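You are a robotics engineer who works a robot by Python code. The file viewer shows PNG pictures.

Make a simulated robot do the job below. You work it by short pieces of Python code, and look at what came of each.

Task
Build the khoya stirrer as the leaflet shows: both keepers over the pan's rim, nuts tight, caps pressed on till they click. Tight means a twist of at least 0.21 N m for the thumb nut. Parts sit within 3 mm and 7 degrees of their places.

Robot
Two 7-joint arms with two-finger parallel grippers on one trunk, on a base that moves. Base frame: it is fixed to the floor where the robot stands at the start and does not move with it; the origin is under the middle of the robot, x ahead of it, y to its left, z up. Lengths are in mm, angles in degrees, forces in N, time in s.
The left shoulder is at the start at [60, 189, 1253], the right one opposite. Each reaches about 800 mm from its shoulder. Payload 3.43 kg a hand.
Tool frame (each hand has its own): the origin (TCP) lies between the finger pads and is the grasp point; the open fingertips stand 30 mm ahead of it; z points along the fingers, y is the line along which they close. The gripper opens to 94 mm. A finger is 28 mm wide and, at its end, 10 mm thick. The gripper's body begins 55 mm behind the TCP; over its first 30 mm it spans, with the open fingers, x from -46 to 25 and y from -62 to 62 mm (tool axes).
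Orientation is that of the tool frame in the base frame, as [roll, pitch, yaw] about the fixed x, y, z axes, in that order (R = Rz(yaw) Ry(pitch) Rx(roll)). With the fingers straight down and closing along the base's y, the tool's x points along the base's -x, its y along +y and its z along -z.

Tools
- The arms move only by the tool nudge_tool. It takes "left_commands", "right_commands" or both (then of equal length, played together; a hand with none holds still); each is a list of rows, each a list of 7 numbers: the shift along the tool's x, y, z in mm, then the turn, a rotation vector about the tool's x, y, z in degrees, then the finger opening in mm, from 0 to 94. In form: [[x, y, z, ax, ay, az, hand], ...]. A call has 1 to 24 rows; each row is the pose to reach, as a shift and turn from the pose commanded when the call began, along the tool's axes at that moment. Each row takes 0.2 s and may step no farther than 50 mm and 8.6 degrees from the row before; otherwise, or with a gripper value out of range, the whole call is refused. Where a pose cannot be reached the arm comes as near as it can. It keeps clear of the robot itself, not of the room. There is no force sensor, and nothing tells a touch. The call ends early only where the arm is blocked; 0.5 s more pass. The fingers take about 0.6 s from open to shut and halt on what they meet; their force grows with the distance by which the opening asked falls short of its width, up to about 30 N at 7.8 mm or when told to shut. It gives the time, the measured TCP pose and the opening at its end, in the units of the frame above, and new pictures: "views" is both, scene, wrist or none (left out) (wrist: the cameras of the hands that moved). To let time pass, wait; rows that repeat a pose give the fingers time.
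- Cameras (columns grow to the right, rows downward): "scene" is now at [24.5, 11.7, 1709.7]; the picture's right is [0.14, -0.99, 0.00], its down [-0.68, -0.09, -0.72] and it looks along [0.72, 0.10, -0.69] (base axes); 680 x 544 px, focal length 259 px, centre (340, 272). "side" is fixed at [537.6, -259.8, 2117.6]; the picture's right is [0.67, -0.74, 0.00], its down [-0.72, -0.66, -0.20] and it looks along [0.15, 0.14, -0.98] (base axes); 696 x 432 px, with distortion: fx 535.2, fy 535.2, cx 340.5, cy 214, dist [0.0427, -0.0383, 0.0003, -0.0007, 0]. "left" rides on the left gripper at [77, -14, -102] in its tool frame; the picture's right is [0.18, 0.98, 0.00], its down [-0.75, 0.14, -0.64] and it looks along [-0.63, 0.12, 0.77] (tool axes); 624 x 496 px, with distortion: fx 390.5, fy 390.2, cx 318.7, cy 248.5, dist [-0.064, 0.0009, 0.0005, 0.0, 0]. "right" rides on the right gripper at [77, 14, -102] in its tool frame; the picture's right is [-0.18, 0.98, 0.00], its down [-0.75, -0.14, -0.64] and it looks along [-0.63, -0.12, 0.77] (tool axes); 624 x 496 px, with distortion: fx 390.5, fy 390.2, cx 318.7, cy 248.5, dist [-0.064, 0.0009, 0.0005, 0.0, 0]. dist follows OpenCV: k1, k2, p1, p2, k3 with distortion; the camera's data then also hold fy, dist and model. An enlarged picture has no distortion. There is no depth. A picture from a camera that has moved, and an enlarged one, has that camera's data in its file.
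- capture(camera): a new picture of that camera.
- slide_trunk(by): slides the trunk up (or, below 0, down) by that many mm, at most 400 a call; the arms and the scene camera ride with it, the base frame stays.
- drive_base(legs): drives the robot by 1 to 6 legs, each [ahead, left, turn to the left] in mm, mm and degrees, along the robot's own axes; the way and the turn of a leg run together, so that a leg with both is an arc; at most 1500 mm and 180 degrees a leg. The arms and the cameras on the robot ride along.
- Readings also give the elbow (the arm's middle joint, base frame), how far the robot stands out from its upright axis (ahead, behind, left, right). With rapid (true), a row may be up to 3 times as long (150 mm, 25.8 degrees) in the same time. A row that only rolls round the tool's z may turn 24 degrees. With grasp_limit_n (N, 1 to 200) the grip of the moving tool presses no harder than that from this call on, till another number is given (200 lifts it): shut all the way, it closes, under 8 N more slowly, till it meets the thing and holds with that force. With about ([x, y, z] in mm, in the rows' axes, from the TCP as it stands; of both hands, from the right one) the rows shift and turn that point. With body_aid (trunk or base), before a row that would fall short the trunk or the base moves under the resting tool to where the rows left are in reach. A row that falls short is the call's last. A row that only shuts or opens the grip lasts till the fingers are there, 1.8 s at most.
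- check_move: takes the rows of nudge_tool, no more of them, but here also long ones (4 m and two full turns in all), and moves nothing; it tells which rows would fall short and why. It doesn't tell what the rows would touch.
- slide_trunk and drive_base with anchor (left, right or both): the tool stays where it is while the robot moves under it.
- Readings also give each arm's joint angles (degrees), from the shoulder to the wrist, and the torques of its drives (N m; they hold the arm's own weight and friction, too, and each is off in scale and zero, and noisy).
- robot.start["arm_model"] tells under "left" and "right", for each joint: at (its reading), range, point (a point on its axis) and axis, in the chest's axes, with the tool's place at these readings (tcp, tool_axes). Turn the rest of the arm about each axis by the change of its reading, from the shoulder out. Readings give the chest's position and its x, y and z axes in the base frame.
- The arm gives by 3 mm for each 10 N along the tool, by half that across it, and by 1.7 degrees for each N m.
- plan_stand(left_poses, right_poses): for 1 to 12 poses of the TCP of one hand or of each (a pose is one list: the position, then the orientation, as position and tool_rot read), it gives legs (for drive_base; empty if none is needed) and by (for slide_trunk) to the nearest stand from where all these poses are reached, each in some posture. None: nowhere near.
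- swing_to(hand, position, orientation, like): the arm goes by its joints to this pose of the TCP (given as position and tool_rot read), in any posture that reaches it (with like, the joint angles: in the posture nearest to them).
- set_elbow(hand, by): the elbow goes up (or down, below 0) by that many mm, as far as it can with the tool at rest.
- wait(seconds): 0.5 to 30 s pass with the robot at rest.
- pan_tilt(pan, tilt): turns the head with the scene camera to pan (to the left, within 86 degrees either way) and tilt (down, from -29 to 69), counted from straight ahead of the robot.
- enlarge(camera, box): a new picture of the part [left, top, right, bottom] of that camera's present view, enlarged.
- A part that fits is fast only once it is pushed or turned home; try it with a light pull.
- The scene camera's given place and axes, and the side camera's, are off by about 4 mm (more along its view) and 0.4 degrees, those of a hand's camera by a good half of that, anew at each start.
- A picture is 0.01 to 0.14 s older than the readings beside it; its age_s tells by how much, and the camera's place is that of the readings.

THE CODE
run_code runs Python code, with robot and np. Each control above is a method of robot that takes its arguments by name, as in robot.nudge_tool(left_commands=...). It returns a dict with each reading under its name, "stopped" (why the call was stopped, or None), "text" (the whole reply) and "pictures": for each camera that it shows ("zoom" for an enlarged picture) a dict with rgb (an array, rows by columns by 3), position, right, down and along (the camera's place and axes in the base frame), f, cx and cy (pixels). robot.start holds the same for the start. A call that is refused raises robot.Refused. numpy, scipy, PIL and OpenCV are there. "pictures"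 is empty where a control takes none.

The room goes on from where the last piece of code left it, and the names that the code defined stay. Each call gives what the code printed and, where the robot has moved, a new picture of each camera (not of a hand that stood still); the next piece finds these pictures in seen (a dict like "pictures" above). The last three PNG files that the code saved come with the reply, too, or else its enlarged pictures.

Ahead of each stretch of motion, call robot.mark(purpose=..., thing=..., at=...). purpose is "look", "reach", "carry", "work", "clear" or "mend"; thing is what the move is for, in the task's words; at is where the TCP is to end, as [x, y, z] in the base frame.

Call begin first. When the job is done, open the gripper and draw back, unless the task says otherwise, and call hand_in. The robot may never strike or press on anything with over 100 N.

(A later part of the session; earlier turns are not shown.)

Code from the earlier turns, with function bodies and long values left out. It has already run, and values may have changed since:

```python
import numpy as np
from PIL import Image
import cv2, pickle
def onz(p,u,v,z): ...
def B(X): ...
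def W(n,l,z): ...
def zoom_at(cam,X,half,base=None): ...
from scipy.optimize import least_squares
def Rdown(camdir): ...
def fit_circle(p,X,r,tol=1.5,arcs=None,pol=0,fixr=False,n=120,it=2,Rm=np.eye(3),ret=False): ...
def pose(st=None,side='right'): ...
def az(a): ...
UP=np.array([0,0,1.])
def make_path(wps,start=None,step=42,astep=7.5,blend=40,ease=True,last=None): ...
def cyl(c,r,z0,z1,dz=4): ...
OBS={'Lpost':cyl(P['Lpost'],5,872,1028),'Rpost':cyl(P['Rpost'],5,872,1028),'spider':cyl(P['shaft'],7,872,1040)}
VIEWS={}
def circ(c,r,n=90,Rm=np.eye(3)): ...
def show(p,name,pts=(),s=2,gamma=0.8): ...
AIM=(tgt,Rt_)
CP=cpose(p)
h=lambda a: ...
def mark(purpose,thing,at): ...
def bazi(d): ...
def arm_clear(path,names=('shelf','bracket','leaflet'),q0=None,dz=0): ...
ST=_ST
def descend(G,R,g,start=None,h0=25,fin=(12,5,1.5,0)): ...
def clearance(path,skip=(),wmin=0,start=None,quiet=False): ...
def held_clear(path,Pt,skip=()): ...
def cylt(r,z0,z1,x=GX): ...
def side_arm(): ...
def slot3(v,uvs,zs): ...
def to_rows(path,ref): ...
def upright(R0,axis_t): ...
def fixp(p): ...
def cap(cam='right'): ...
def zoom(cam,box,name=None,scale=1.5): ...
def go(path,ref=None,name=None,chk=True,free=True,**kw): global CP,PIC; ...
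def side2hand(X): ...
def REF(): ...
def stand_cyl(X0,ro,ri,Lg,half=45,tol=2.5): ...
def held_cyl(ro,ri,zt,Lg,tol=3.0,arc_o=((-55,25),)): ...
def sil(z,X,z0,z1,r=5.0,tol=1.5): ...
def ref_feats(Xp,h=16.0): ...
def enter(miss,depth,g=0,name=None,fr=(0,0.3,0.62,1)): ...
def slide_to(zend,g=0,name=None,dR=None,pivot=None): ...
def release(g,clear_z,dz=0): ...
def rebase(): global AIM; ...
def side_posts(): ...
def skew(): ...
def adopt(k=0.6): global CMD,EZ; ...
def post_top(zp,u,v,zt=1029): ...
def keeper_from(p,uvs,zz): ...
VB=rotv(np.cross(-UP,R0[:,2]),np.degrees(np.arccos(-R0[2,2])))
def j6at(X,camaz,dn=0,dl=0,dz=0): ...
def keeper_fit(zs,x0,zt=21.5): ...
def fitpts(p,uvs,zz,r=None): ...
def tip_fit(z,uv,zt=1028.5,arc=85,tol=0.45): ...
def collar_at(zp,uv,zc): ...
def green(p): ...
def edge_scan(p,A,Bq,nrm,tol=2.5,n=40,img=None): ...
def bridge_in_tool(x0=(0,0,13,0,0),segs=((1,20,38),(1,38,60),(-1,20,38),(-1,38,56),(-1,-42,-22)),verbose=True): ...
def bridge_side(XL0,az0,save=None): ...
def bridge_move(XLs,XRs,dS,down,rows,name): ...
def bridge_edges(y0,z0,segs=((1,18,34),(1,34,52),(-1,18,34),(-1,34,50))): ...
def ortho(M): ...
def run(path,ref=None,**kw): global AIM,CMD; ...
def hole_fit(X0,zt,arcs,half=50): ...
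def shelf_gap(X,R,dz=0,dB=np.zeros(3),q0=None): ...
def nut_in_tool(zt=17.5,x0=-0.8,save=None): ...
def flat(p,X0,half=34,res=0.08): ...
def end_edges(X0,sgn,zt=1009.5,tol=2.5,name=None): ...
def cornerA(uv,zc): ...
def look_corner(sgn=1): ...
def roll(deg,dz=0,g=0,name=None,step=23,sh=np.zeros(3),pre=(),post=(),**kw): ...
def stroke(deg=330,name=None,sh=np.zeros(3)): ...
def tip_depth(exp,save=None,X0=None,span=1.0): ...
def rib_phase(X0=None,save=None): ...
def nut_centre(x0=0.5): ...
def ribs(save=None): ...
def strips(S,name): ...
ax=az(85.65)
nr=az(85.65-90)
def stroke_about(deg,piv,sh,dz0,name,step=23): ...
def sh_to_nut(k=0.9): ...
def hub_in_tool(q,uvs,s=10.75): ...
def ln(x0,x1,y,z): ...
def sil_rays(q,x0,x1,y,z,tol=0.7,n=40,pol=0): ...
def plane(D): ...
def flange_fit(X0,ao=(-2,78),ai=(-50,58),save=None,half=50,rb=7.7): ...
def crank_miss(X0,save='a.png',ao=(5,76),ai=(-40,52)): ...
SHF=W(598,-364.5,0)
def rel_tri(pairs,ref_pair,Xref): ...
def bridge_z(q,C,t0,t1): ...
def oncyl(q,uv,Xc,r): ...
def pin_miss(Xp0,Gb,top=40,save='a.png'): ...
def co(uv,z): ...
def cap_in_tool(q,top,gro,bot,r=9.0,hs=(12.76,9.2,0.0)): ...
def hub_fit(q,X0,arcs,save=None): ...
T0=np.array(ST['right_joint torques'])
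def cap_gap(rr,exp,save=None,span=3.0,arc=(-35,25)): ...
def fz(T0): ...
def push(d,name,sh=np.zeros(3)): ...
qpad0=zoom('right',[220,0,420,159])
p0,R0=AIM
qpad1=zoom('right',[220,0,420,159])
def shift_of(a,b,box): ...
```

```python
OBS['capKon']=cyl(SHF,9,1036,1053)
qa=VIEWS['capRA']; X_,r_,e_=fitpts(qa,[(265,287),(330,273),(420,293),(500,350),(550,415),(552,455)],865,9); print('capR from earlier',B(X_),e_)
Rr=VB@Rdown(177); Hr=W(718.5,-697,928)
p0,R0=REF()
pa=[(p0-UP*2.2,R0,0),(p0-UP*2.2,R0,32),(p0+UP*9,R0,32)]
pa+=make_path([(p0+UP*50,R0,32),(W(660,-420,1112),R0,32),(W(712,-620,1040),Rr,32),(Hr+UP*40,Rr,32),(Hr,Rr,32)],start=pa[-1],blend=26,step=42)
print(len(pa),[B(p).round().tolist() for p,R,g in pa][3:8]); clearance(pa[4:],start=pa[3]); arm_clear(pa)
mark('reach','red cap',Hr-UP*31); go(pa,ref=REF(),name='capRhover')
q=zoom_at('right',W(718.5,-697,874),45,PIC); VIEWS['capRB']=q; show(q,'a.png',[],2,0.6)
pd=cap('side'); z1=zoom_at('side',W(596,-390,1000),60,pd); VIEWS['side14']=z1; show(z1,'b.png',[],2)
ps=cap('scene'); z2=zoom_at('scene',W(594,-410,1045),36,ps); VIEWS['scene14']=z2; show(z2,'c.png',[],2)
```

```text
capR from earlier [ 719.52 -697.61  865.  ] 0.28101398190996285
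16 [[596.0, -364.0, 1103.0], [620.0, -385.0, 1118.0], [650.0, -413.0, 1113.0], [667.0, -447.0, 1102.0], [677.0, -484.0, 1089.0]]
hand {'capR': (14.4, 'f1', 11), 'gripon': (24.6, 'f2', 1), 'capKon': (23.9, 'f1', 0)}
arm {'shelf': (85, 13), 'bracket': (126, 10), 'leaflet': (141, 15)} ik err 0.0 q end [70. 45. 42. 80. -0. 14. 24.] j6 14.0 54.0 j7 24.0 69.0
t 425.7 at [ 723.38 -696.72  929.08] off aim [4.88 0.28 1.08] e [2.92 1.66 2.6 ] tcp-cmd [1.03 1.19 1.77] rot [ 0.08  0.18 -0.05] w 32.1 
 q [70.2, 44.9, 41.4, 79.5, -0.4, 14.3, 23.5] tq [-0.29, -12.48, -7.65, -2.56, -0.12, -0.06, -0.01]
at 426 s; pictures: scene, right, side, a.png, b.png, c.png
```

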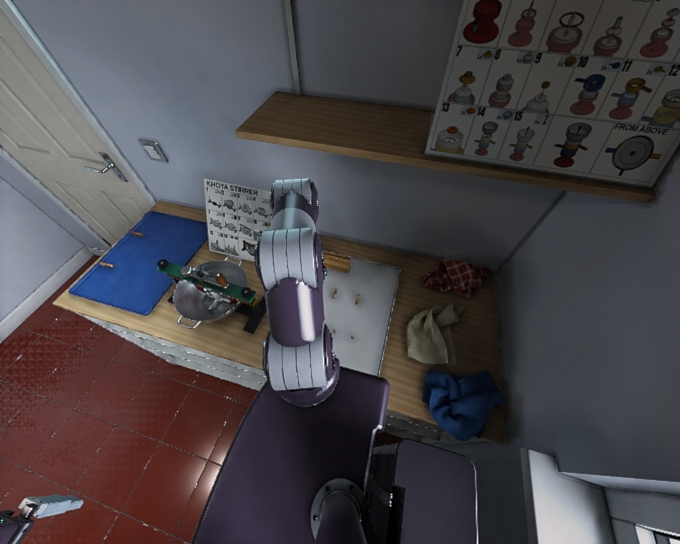

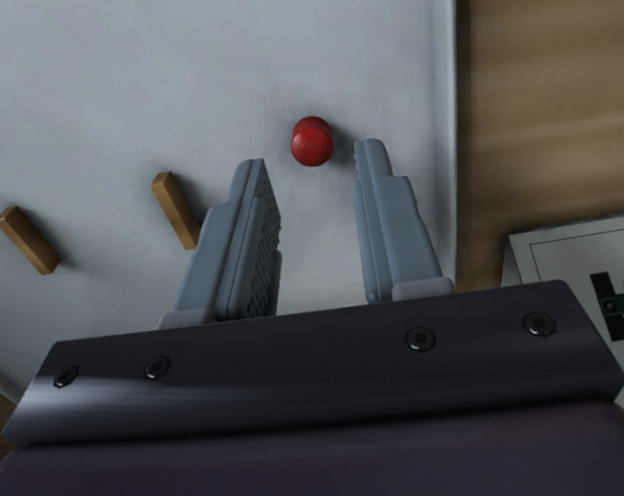

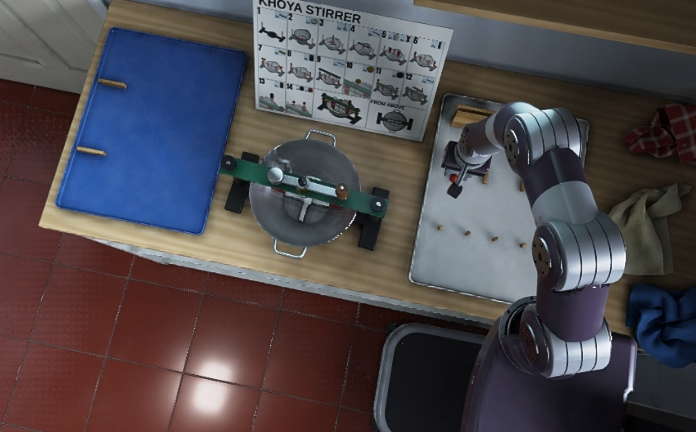

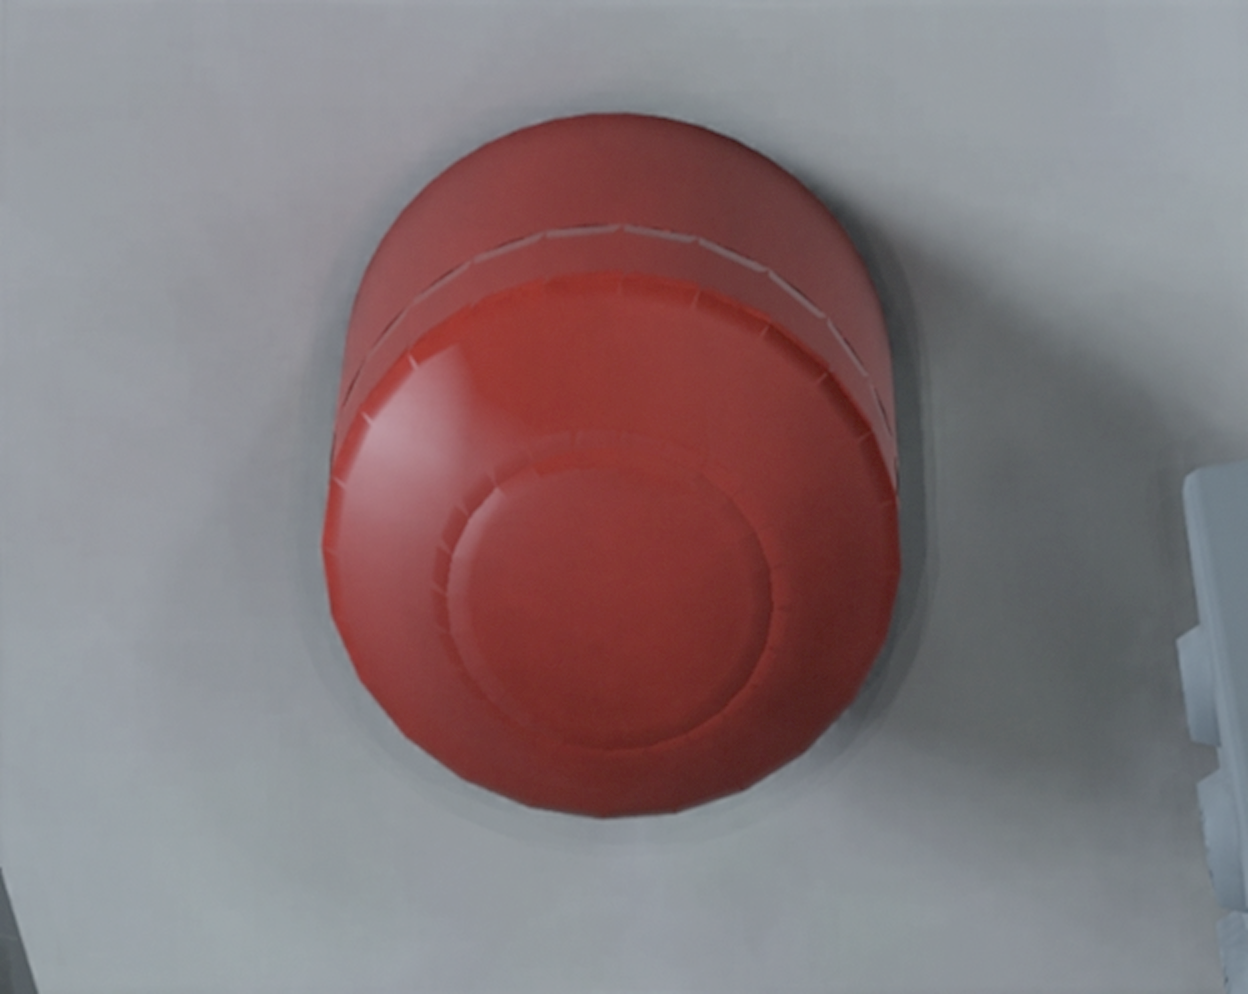

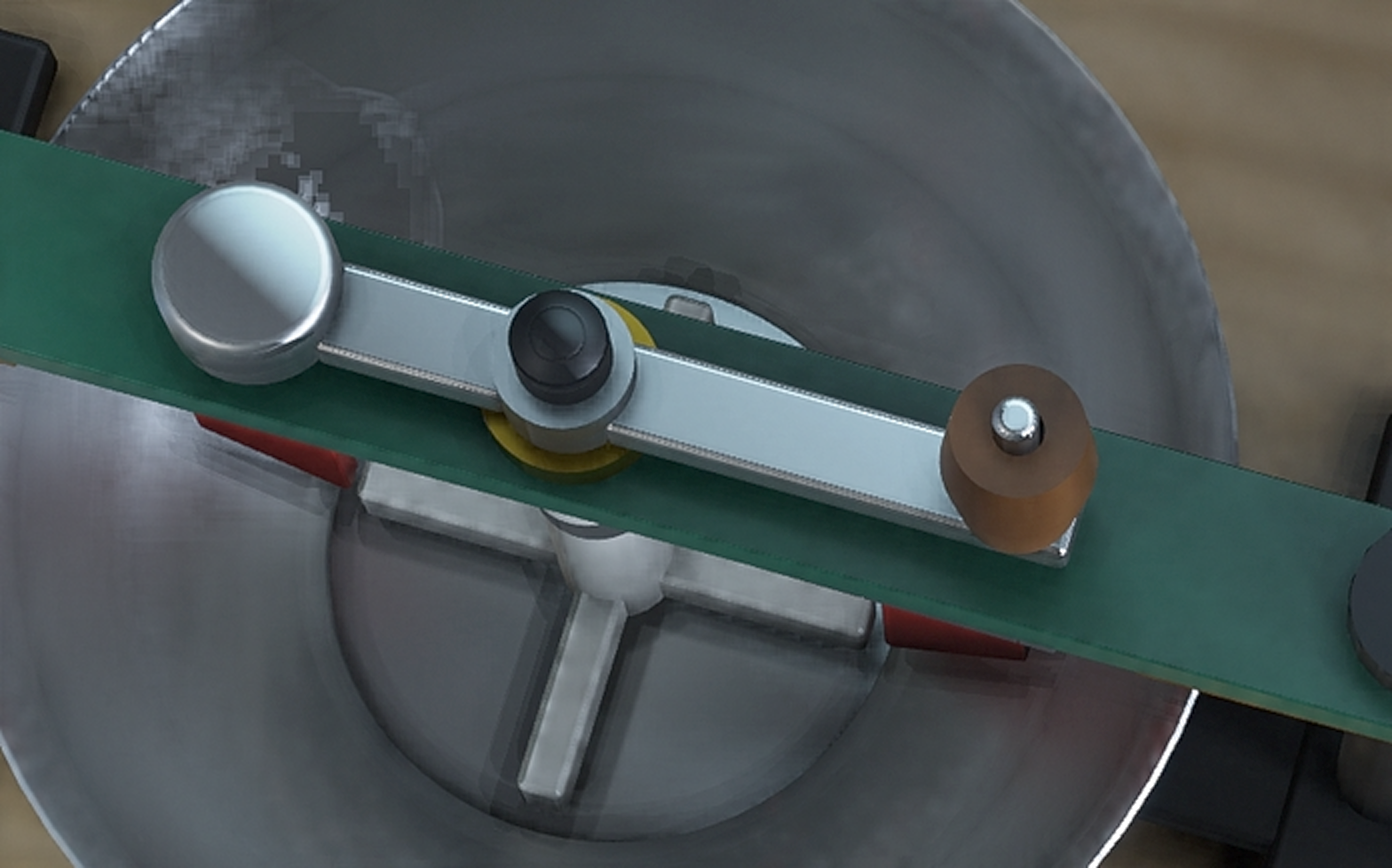

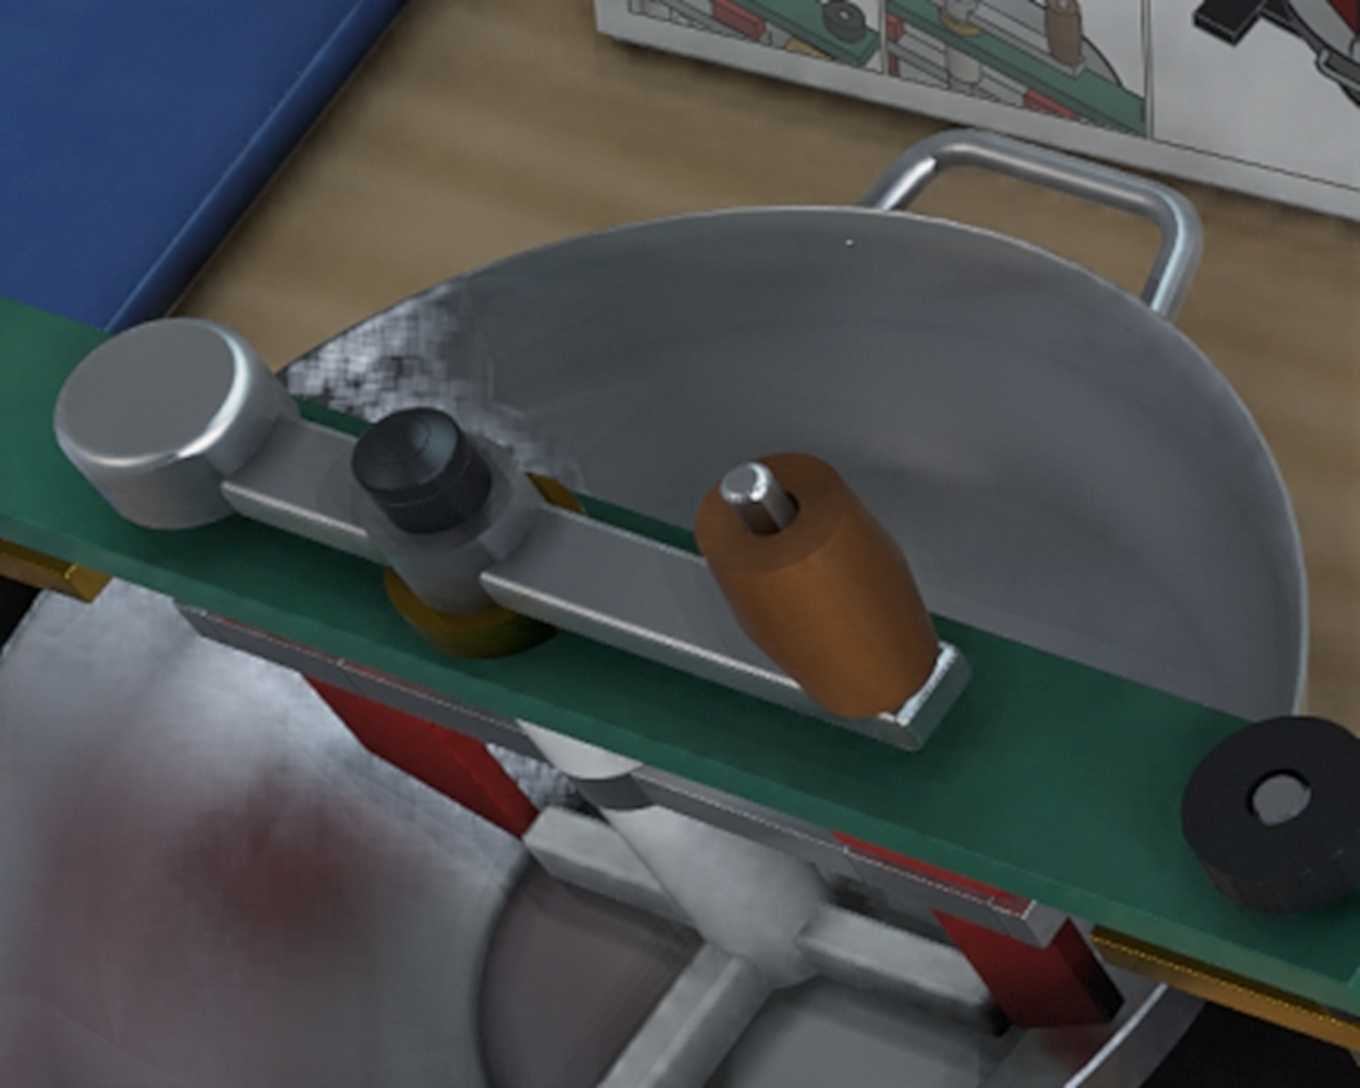

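```python
top=[(322,549),(332,476),(362,411),(408,352),(470,305),(545,280),(622,272),(700,284),(770,319),(830,367),(871,430),(896,498),(901,570),(887,642),(855,703),(805,753),(745,790),(676,813),(603,818),(531,805),(466,777),(408,735),(361,680),(333,617)]
oo=q['position']; Xt,rt,e=fitpts(q,top,878); Xt9=oo+(Xt-oo)*9/rt; print('top',B(Xt9),e)
bot=[(352,310),(385,235),(450,165),(530,125),(615,113),(710,130),(800,183),(865,265)]
s2=least_squares(lambda v:[np.linalg.norm((onz(q,*h(x),v[0])-Xt9)[:2])-9 for x in bot],[870]); print('bottom',s2.x,np.abs(s2.fun).max())
CR=np.r_[Xt9[:2],Xt9[2]-12.76]; Rg=VB@Rdown(177); G=CR+UP*32.2
pk=descend(G,Rg,31,h0=20,fin=(10,4,1.2,0))+[(G,Rg,0),(G,Rg,0)]
Rp=VB@Rdown(175.6); PT2=W(591.3,-448.9,1083.4); Hp=PT2+UP*(6+32.4)+(W(3.5,0,0)-W(0,0,0))
ca_=make_path([(G+UP*50,Rg,0),(W(700,-620,1060),Rg,0),(W(640,-510,1148),Rp,0),(Hp+UP*32,Rp,0),(Hp,Rp,0)],start=(G,Rg,0),step=44,blend=24)
print(len(ca_),[B(p).round().tolist() for p,R,g in ca_][-5:]); clearance(pk,skip=('capR',)); clearance(ca_,skip=('capR',),wmin=18,start=(G,Rg,18)); held_clear(ca_,cylt(9,16,32.2,0),skip=('capR',)); arm_clear(pk+ca_)
assert abs(CR[2]-865)<3
mark('reach','red cap',G); run(pk,ref=REF(),views='none',quiet=True); print(ST['right_grip_width'],B(pose()[0]))
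assert 15<ST['right_grip_width']<19
del OBS['capR']
mark('carry','red cap',PT2+UP*22.4); go(ca_,ref=AIM,name='capRhover2')
c,R=CP; q=zoom_at('right',c+R@np.array([0,0,34]),62,PIC); show(q,'a.png',[circ(PT2-UP*10,4)],2,0.6)
qc=zoom_at('right',c+R@np.array([0,0,24]),40,PIC); show(qc,'b.png',[],2,0.6)
```

```text
top [ 718.34 -697.37  877.86] 0.10193926341453441
bottom [865.16] 0.07257478339140278
12 [[652.0, -532.0, 1130.0], [633.0, -501.0, 1148.0], [609.0, -468.0, 1152.0], [595.0, -449.0, 1138.0], [595.0, -449.0, 1122.0]]
hand {'rimL': (18.7, 'f1b', 4)}
hand {'pin': (9.1, 'f1', 11), 'rimL': (27.0, 'f1b', 0), 'gripon': (17.8, 'f2', 11)}
held {'pin': (6.0, 11), 'gripon': (15.7, 11)}
arm {'shelf': (88, 8), 'bracket': (130, 11), 'leaflet': (129, 4)} ik err 0.0 q end [31. 29. 27. 81. -0. 43. 64.] j6 12.0 46.0 j7 24.0 64.0
16.7 [ 714.84 -696.79  898.  ]
t 430.4 at [ 590.25 -451.85 1121.49] off aim [-4.55 -2.95 -0.31] e [-1.63 -1.29  1.98] tcp-cmd [-2.73  0.46  0.25] rot [-0.09 -0.23 -0.52] w 16.7 
 q [30.3, 27.6, 27.8, 82.1, -0.3, 42.3, 64.0] tq [-0.15, -11.55, -9.81, -6.21, -0.09, 0.04, -0.04]
at 430 s; pictures: scene, right, side, a.png, b.png
```

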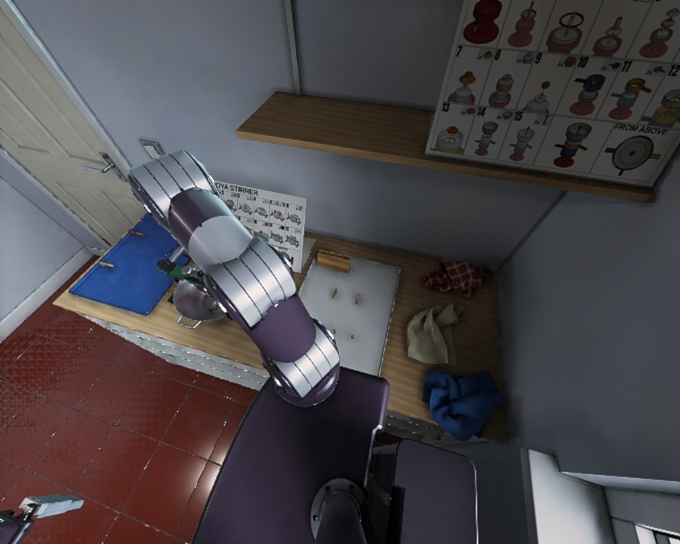

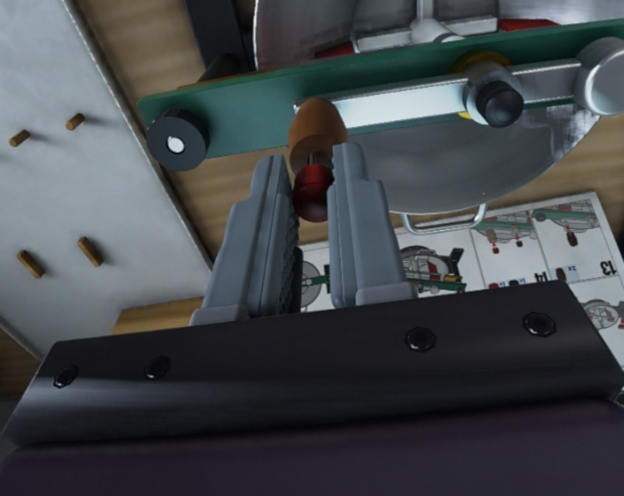

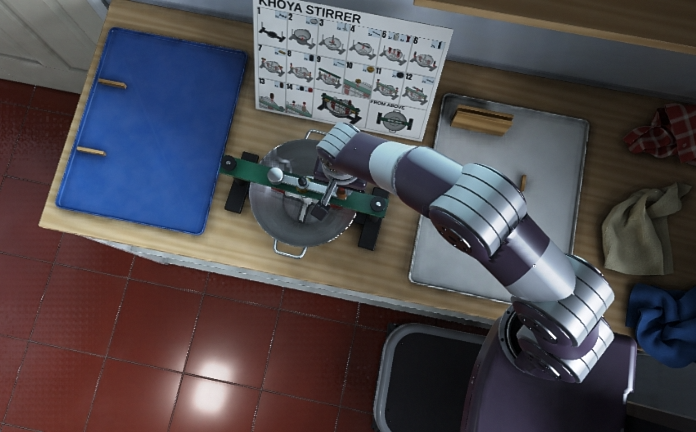

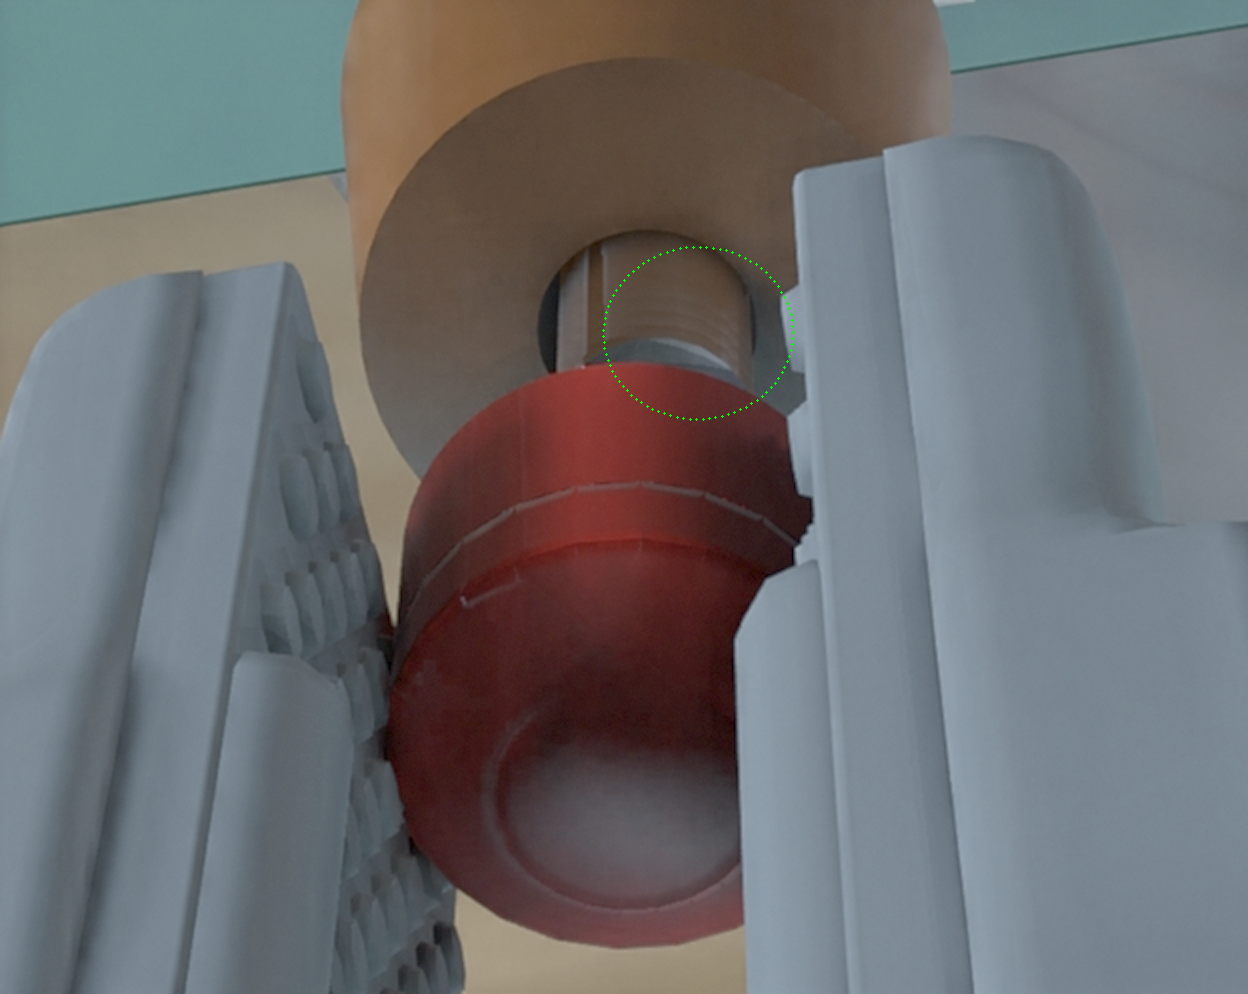

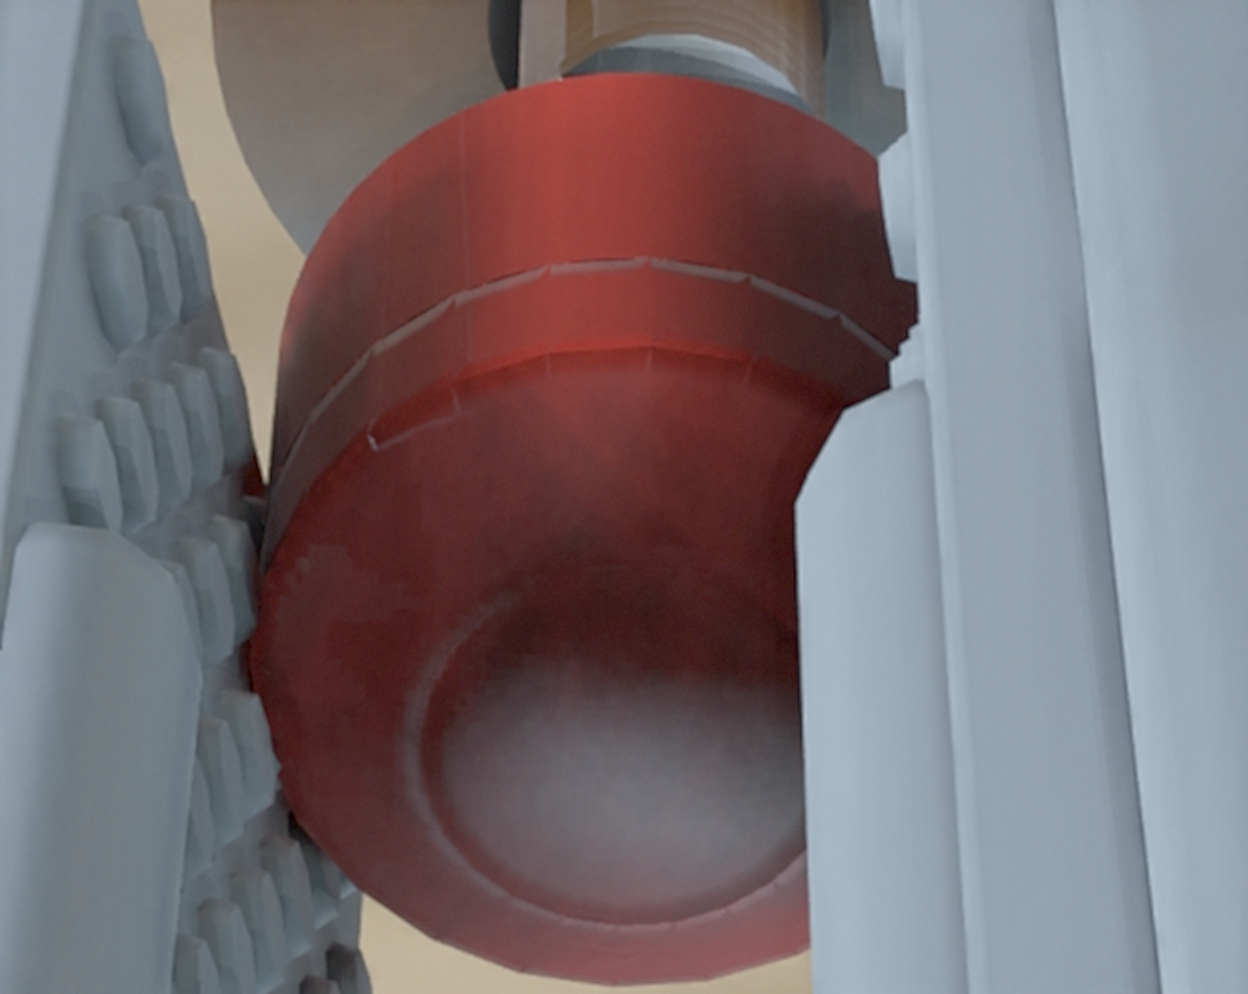

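```python
v=cap_in_tool(qc,[(369,432),(452,384),(549,356),(651,347),(753,357),(250,650),(345,885),(440,941),(525,972),(615,986),(710,977),(805,950)],[(313,415),(372,352),(456,301),(549,270),(650,260),(750,277),(839,316)],[(310,255),(360,185),(440,124),(530,86),(630,73),(740,90),(830,127)])
CT=v[0][:3]; c,R=CP; ca=bazi(R[:,0])
def grip_top(X0,save=None,arc=(-100,45)):
    c,R=CP; ca=bazi(R[:,0]); q=zoom_at('right',X0+az(ca)*3,40,PIC)
    Xo,ro,e,P1=fit_circle(q,X0,12,1.2,arcs=[(ca-arc[1],ca-arc[0])],it=3,n=240,ret=True); o=q['position']; X=o+(Xo-o)*12/ro; print('grip top',B(X),round(ro,3),round(e,3))
    if save: show(q,save,[circ(X,12),circ(X,4.557)],2,0.6)
    return X,q
X0,_,_=fitpts(q,[(359,310),(385,205),(470,110),(560,68),(640,57),(740,74),(830,120),(380,415)],1073.5,12); print(B(X0))
XGt,qg=grip_top(X0,'a.png')
s,o_,sl,wd,e2=sil(qg,XGt,XGt[2]-2,XGt[2]+3,r=4.0,tol=0.9); print('pin side offset',o_,wd,e2,B(s))
Xc,_,e=fitpts(q,[(590,362),(620,345),(660,338),(700,347),(735,372)],XGt[2]+8.3,4.0); print('chamfer ring',B(Xc-XGt),e)
```

```text
cap bottom [-1.76 -0.06 31.58] tilt [0. 0.] 0.18
cap bottom [-1.74 -0.13 31.6 ] tilt [ 0.1 -0.4] 0.17
[ 590.43 -451.05 1073.5 ]
grip top [ 589.76 -450.69 1075.17] 12.136 0.006
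pin side offset 0.3125931018583882 8.070430320183895 0.21427306242194194 [0.25 0.97 0.  ]
chamfer ring [0.06 0.37 8.3 ] 0.019846413783357164
at 430 s; pictures: a.png
```

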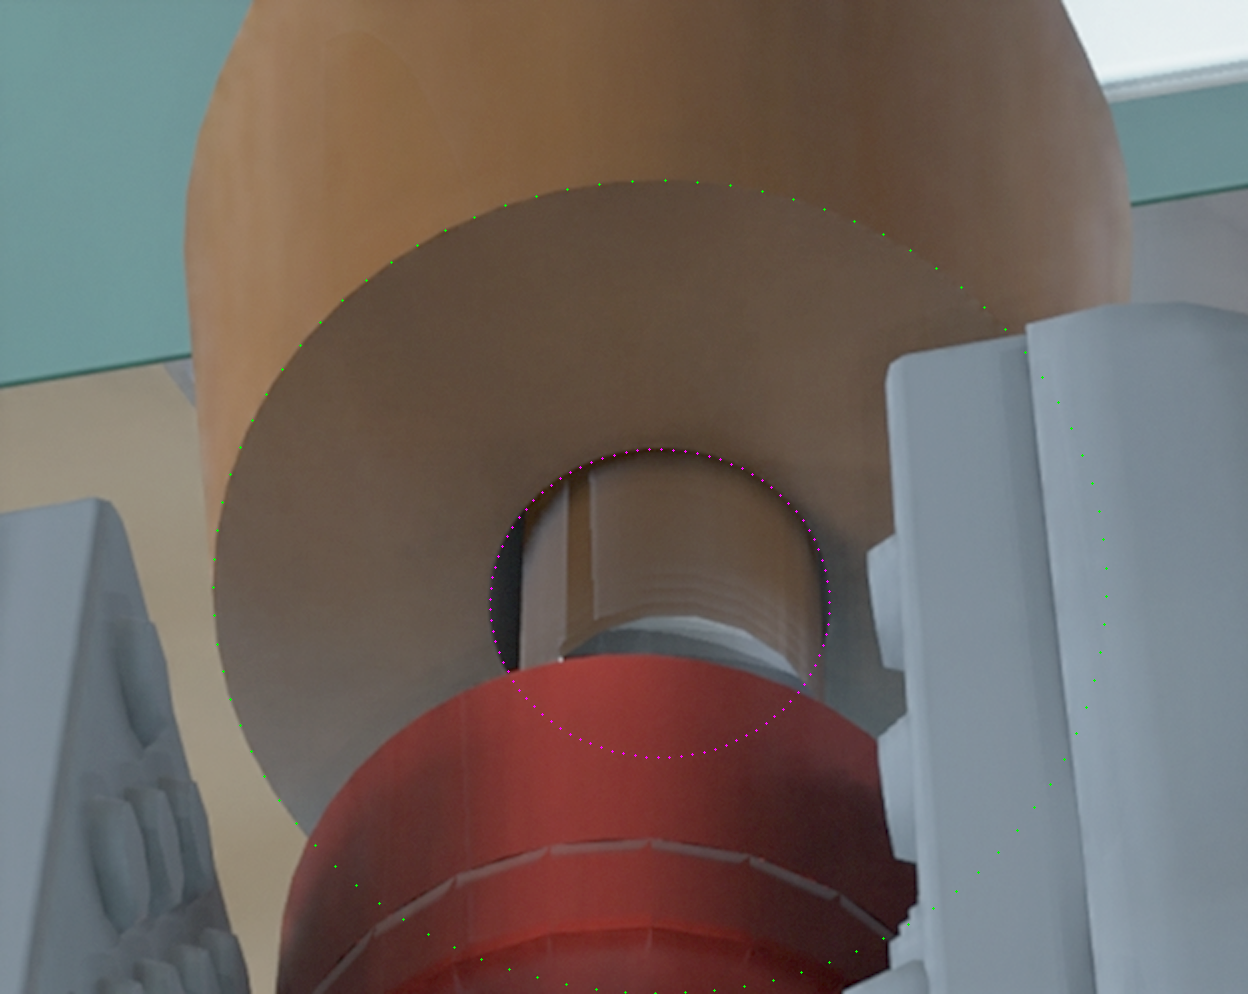

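```python
POFF=W(0.06,0.35,9.9)-W(0,0,0); c,R=CP; m=XGt+POFF-(c+R@CT); print('miss',B(m))
p0,R0=REF(); mm=np.r_[m[:2],0]; dn=-m[2]-1.6
go([(p0+mm*0.8-UP*dn*0.3,R0,0),(p0+mm-UP*dn,R0,0)],ref=REF(),chk=False,name='capR3')
c,R=CP; Xg0=c+R@CT-POFF-UP*1.6
Xo,_,e=fit_circle(zoom_at('right',Xg0+az(175)*3,44,PIC),Xg0,12,2.2,arcs=[(140,250)],fixr=True,it=3)
XGt,qg=grip_top(Xo,'a.png',arc=(-85,38)); m=XGt+POFF-(c+R@CT); print('miss',B(m))
```

```text
miss [-2.34  1.64 -4.84]
t 431.1 at [ 587.15 -446.78 1117.75] off aim [-0.76  3.43 -0.5 ] e [-2.39  2.14  0.98] tcp-cmd [-3.21  1.69 -0.11] rot [-0.01 -0.18 -0.44] w 16.7 
 q [29.8, 28.0, 28.0, 82.0, -0.3, 41.8, 64.5] tq [-0.43, -12.27, -9.49, -5.58, 0.02, -0.05, -0.01]
grip top [ 590.   -447.9  1074.04] 11.948 0.007
miss [ 1.04 -0.59 -2.23]
at 431 s; pictures: scene, right, side, a.png
```

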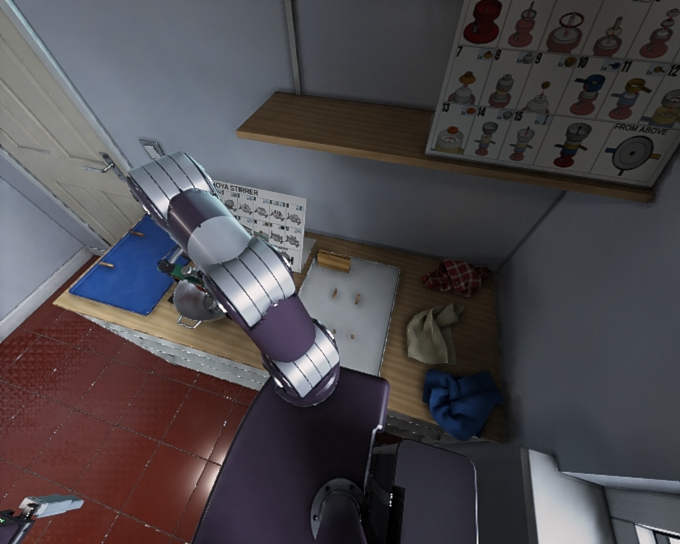

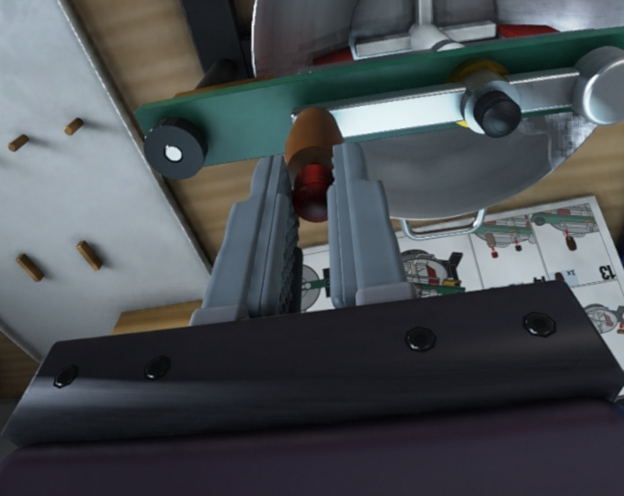

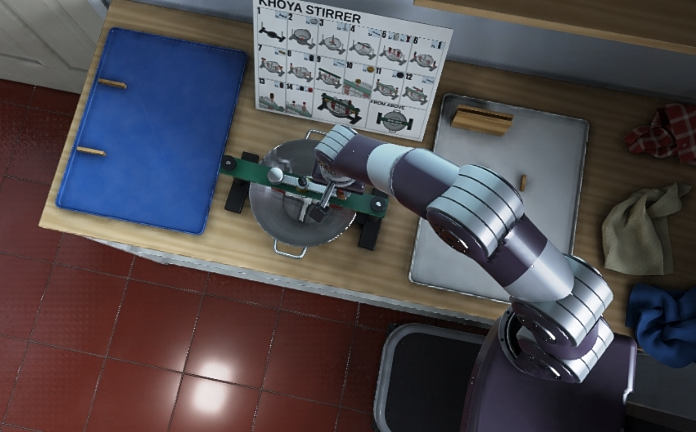

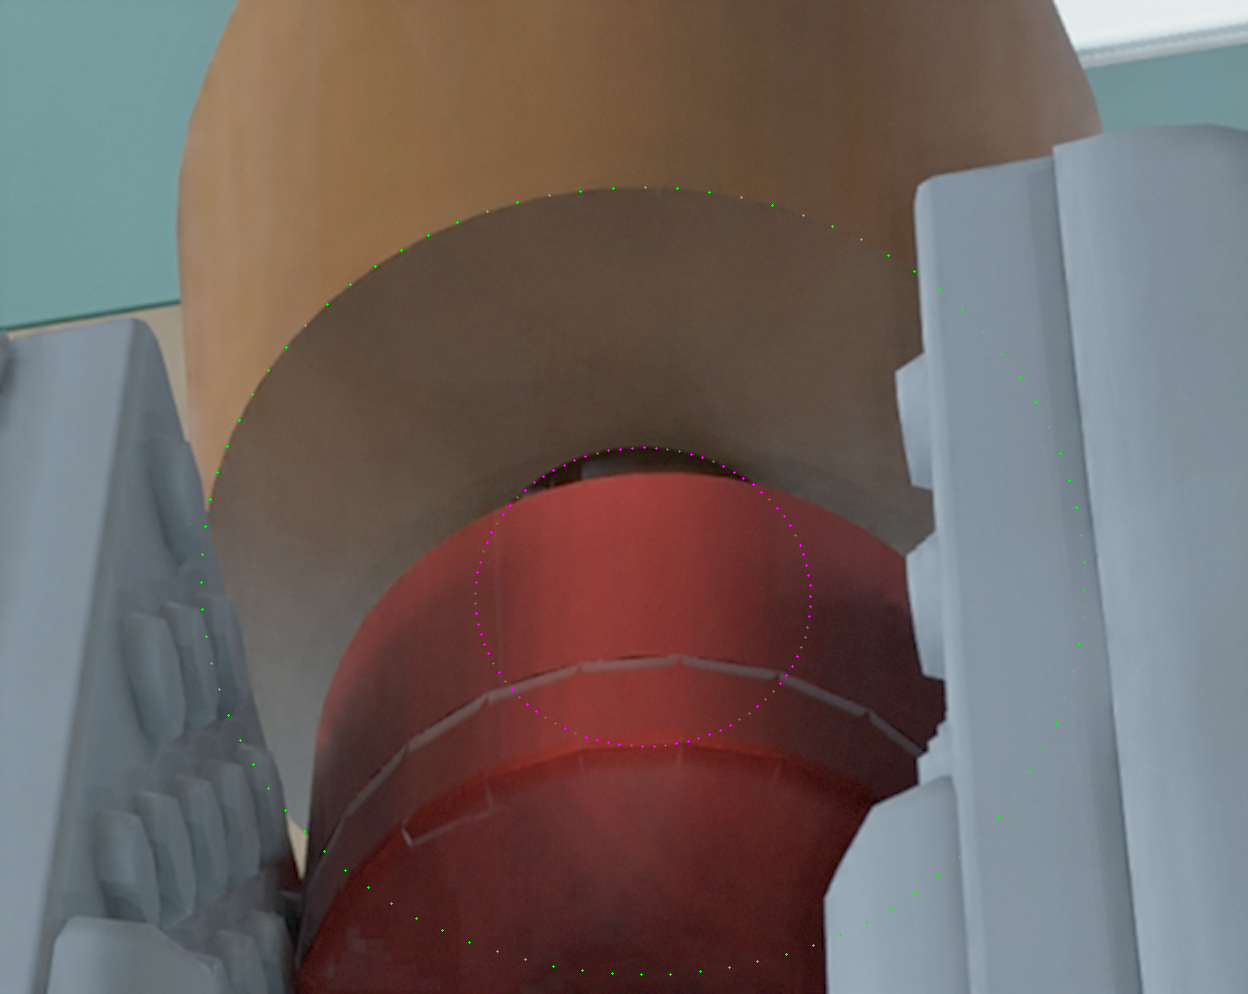

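```python
T0=np.array(ST['right_joint torques']); pd=cap('side'); S0_=zoom_at('side',W(596,-390,1000),60,pd)
mark('work','red cap',CP[0]-UP*12)
p0,R0=REF(); mm=W(0.85,-0.5,0)-W(0,0,0)
go([(p0+mm-UP*d,R0,0) for d in (0.4,2.6,5.5,8.3)],ref=REF(),chk=False,name='capR4',free=False)
g,s_=cap_gap(12,3.5,'a.png'); fz(T0)
def side_shifts(save=None):
    S1=zoom_at('side',W(596,-390,1000),60,pd); ref=VIEWS['side14']
    for nm,box in (('cw',(70,85,175,195)),('capK',(245,140,320,215)),('paddle near end',(250,360,300,410)),('paddle left end',(170,235,230,275)),('pan',(0,330,60,430))):
        try: print(nm,(shift_of(ref,S1,box)/2.75).round(2),end=' | ')
        except Exception as e: print(nm,'?',end=' | ')
    print()
    if save: show(S1,save,[],2)
side_shifts('b.png')
```

```text
t 432.3 at [ 588.58 -446.57 1110.25] off aim [0.58 0.71 0.8 ] e [-1.81  2.85  1.54] tcp-cmd [-2.52  1.84  2.69] rot [-0.15 -0.1  -0.57] w 16.7 
 q [30.0, 28.9, 28.3, 81.6, -0.3, 41.1, 64.4] tq [-0.31, -11.96, -9.54, -5.63, -0.07, -0.09, -0.03]
slip -0.1 gap 2.47 0.006 0.008
F [-0.6 -0.5  0.9] Fz only 0.3
cw [-0.28  1.16] | capK [0.03 0.11] | paddle near end [0.02 0.03] | paddle left end [-0.02  0.01] | pan [-0.02  0.03] |
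at 432 s; pictures: scene, right, side, a.png, b.png
```

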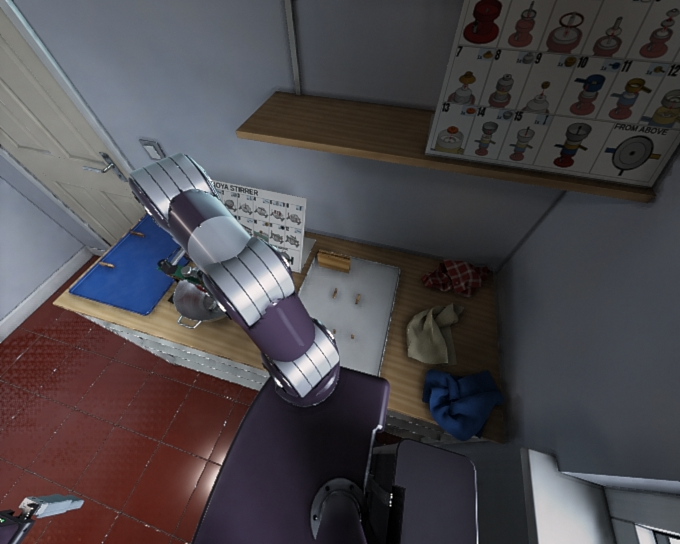

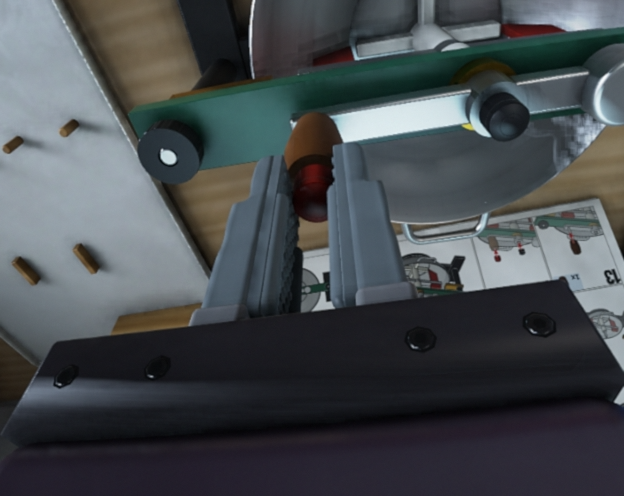

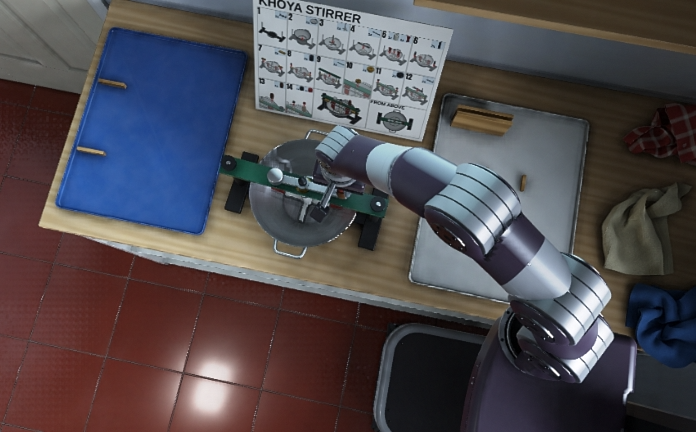

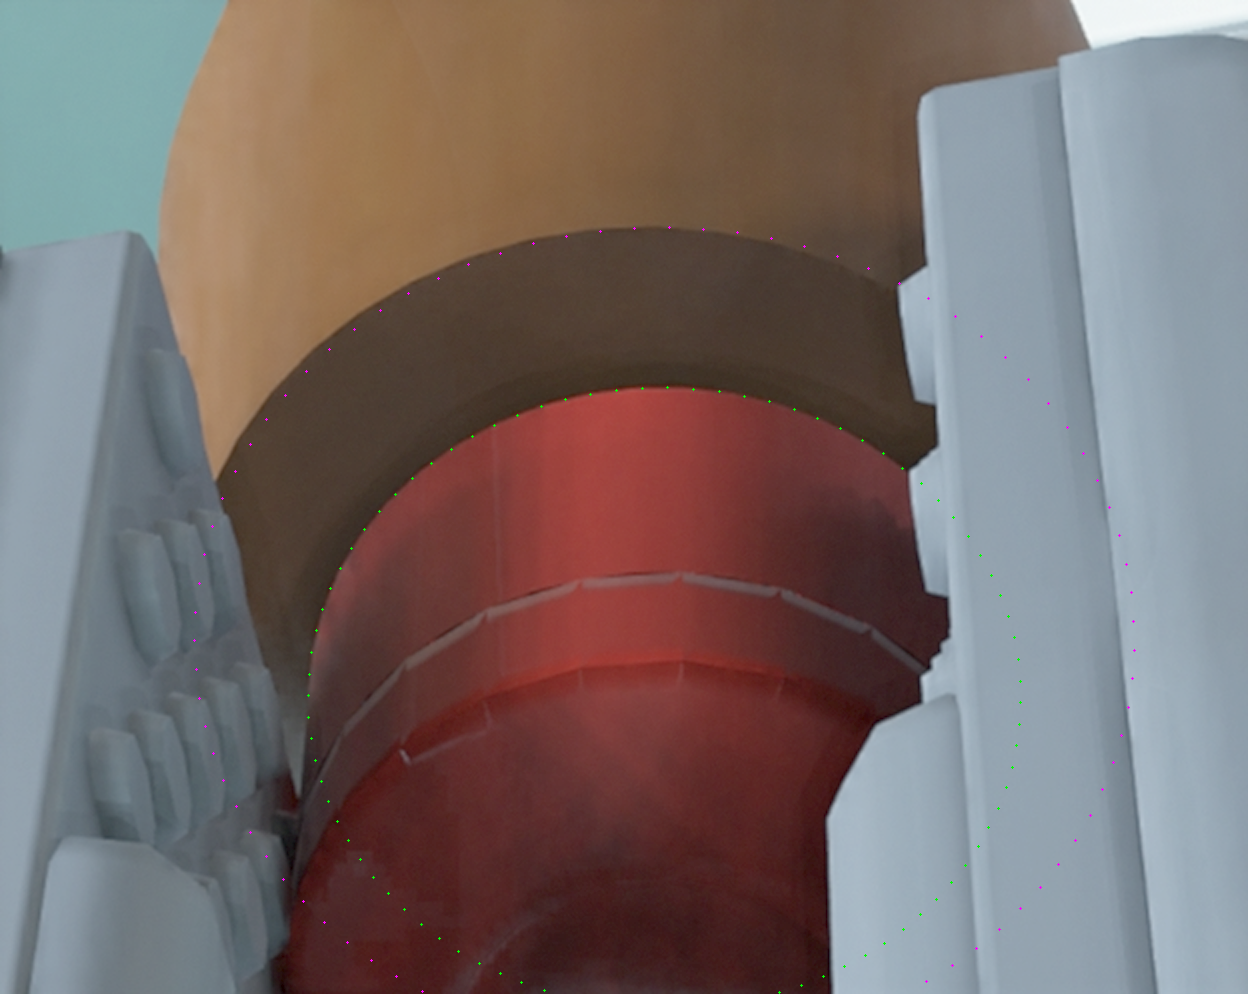

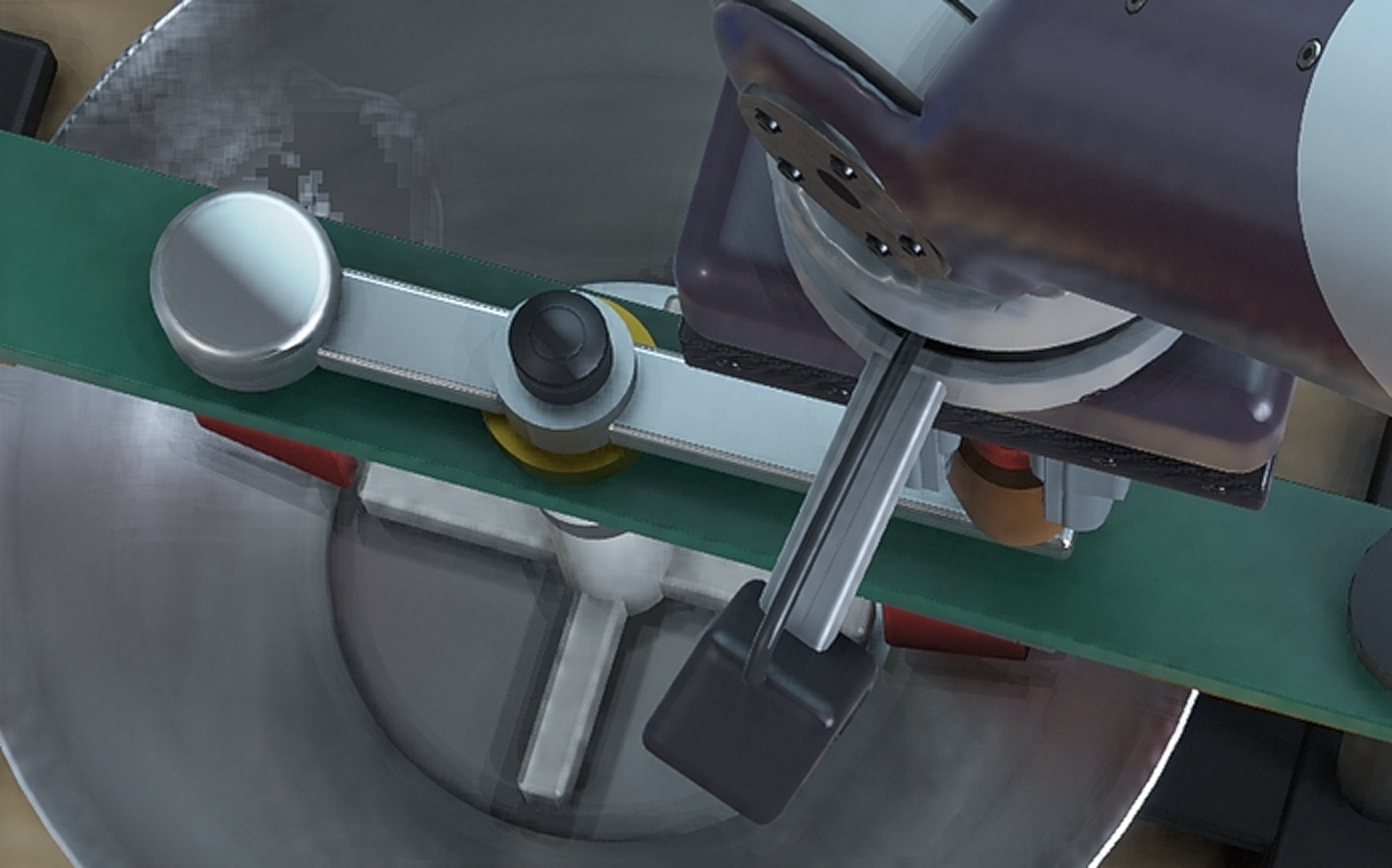

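```python
push(4.0,'capR5',ax*1.0-nr*1.1); g,s_=cap_gap(12,2.0,'a.png'); fz(T0); side_shifts('b.png')
```

```text
t 432.9 at [ 588.42 -448.03 1108.01] off aim [ 1.44 -1.84  2.56] e [-0.95  0.3   3.3 ] tcp-cmd [-3.08  0.08  2.59] rot [-0.01 -0.12 -0.62] w 16.7 
 q [29.9, 29.4, 28.4, 81.2, -0.4, 40.8, 64.6] tq [-0.68, -10.81, -9.45, -6.45, 0.05, -0.33, -0.01]
slip -0.14 gap 0.96 0.007 0.007
F [-2.2 -5.   5.6] Fz only 1.3
cw [-1.14  0.1 ] | capK [-0.83 -0.27] | paddle near end [-0.43 -0.24] | paddle left end [-0.75 -0.14] | pan [-0.01  0.05] |
at 433 s; pictures: scene, right, side, a.png, b.png
```

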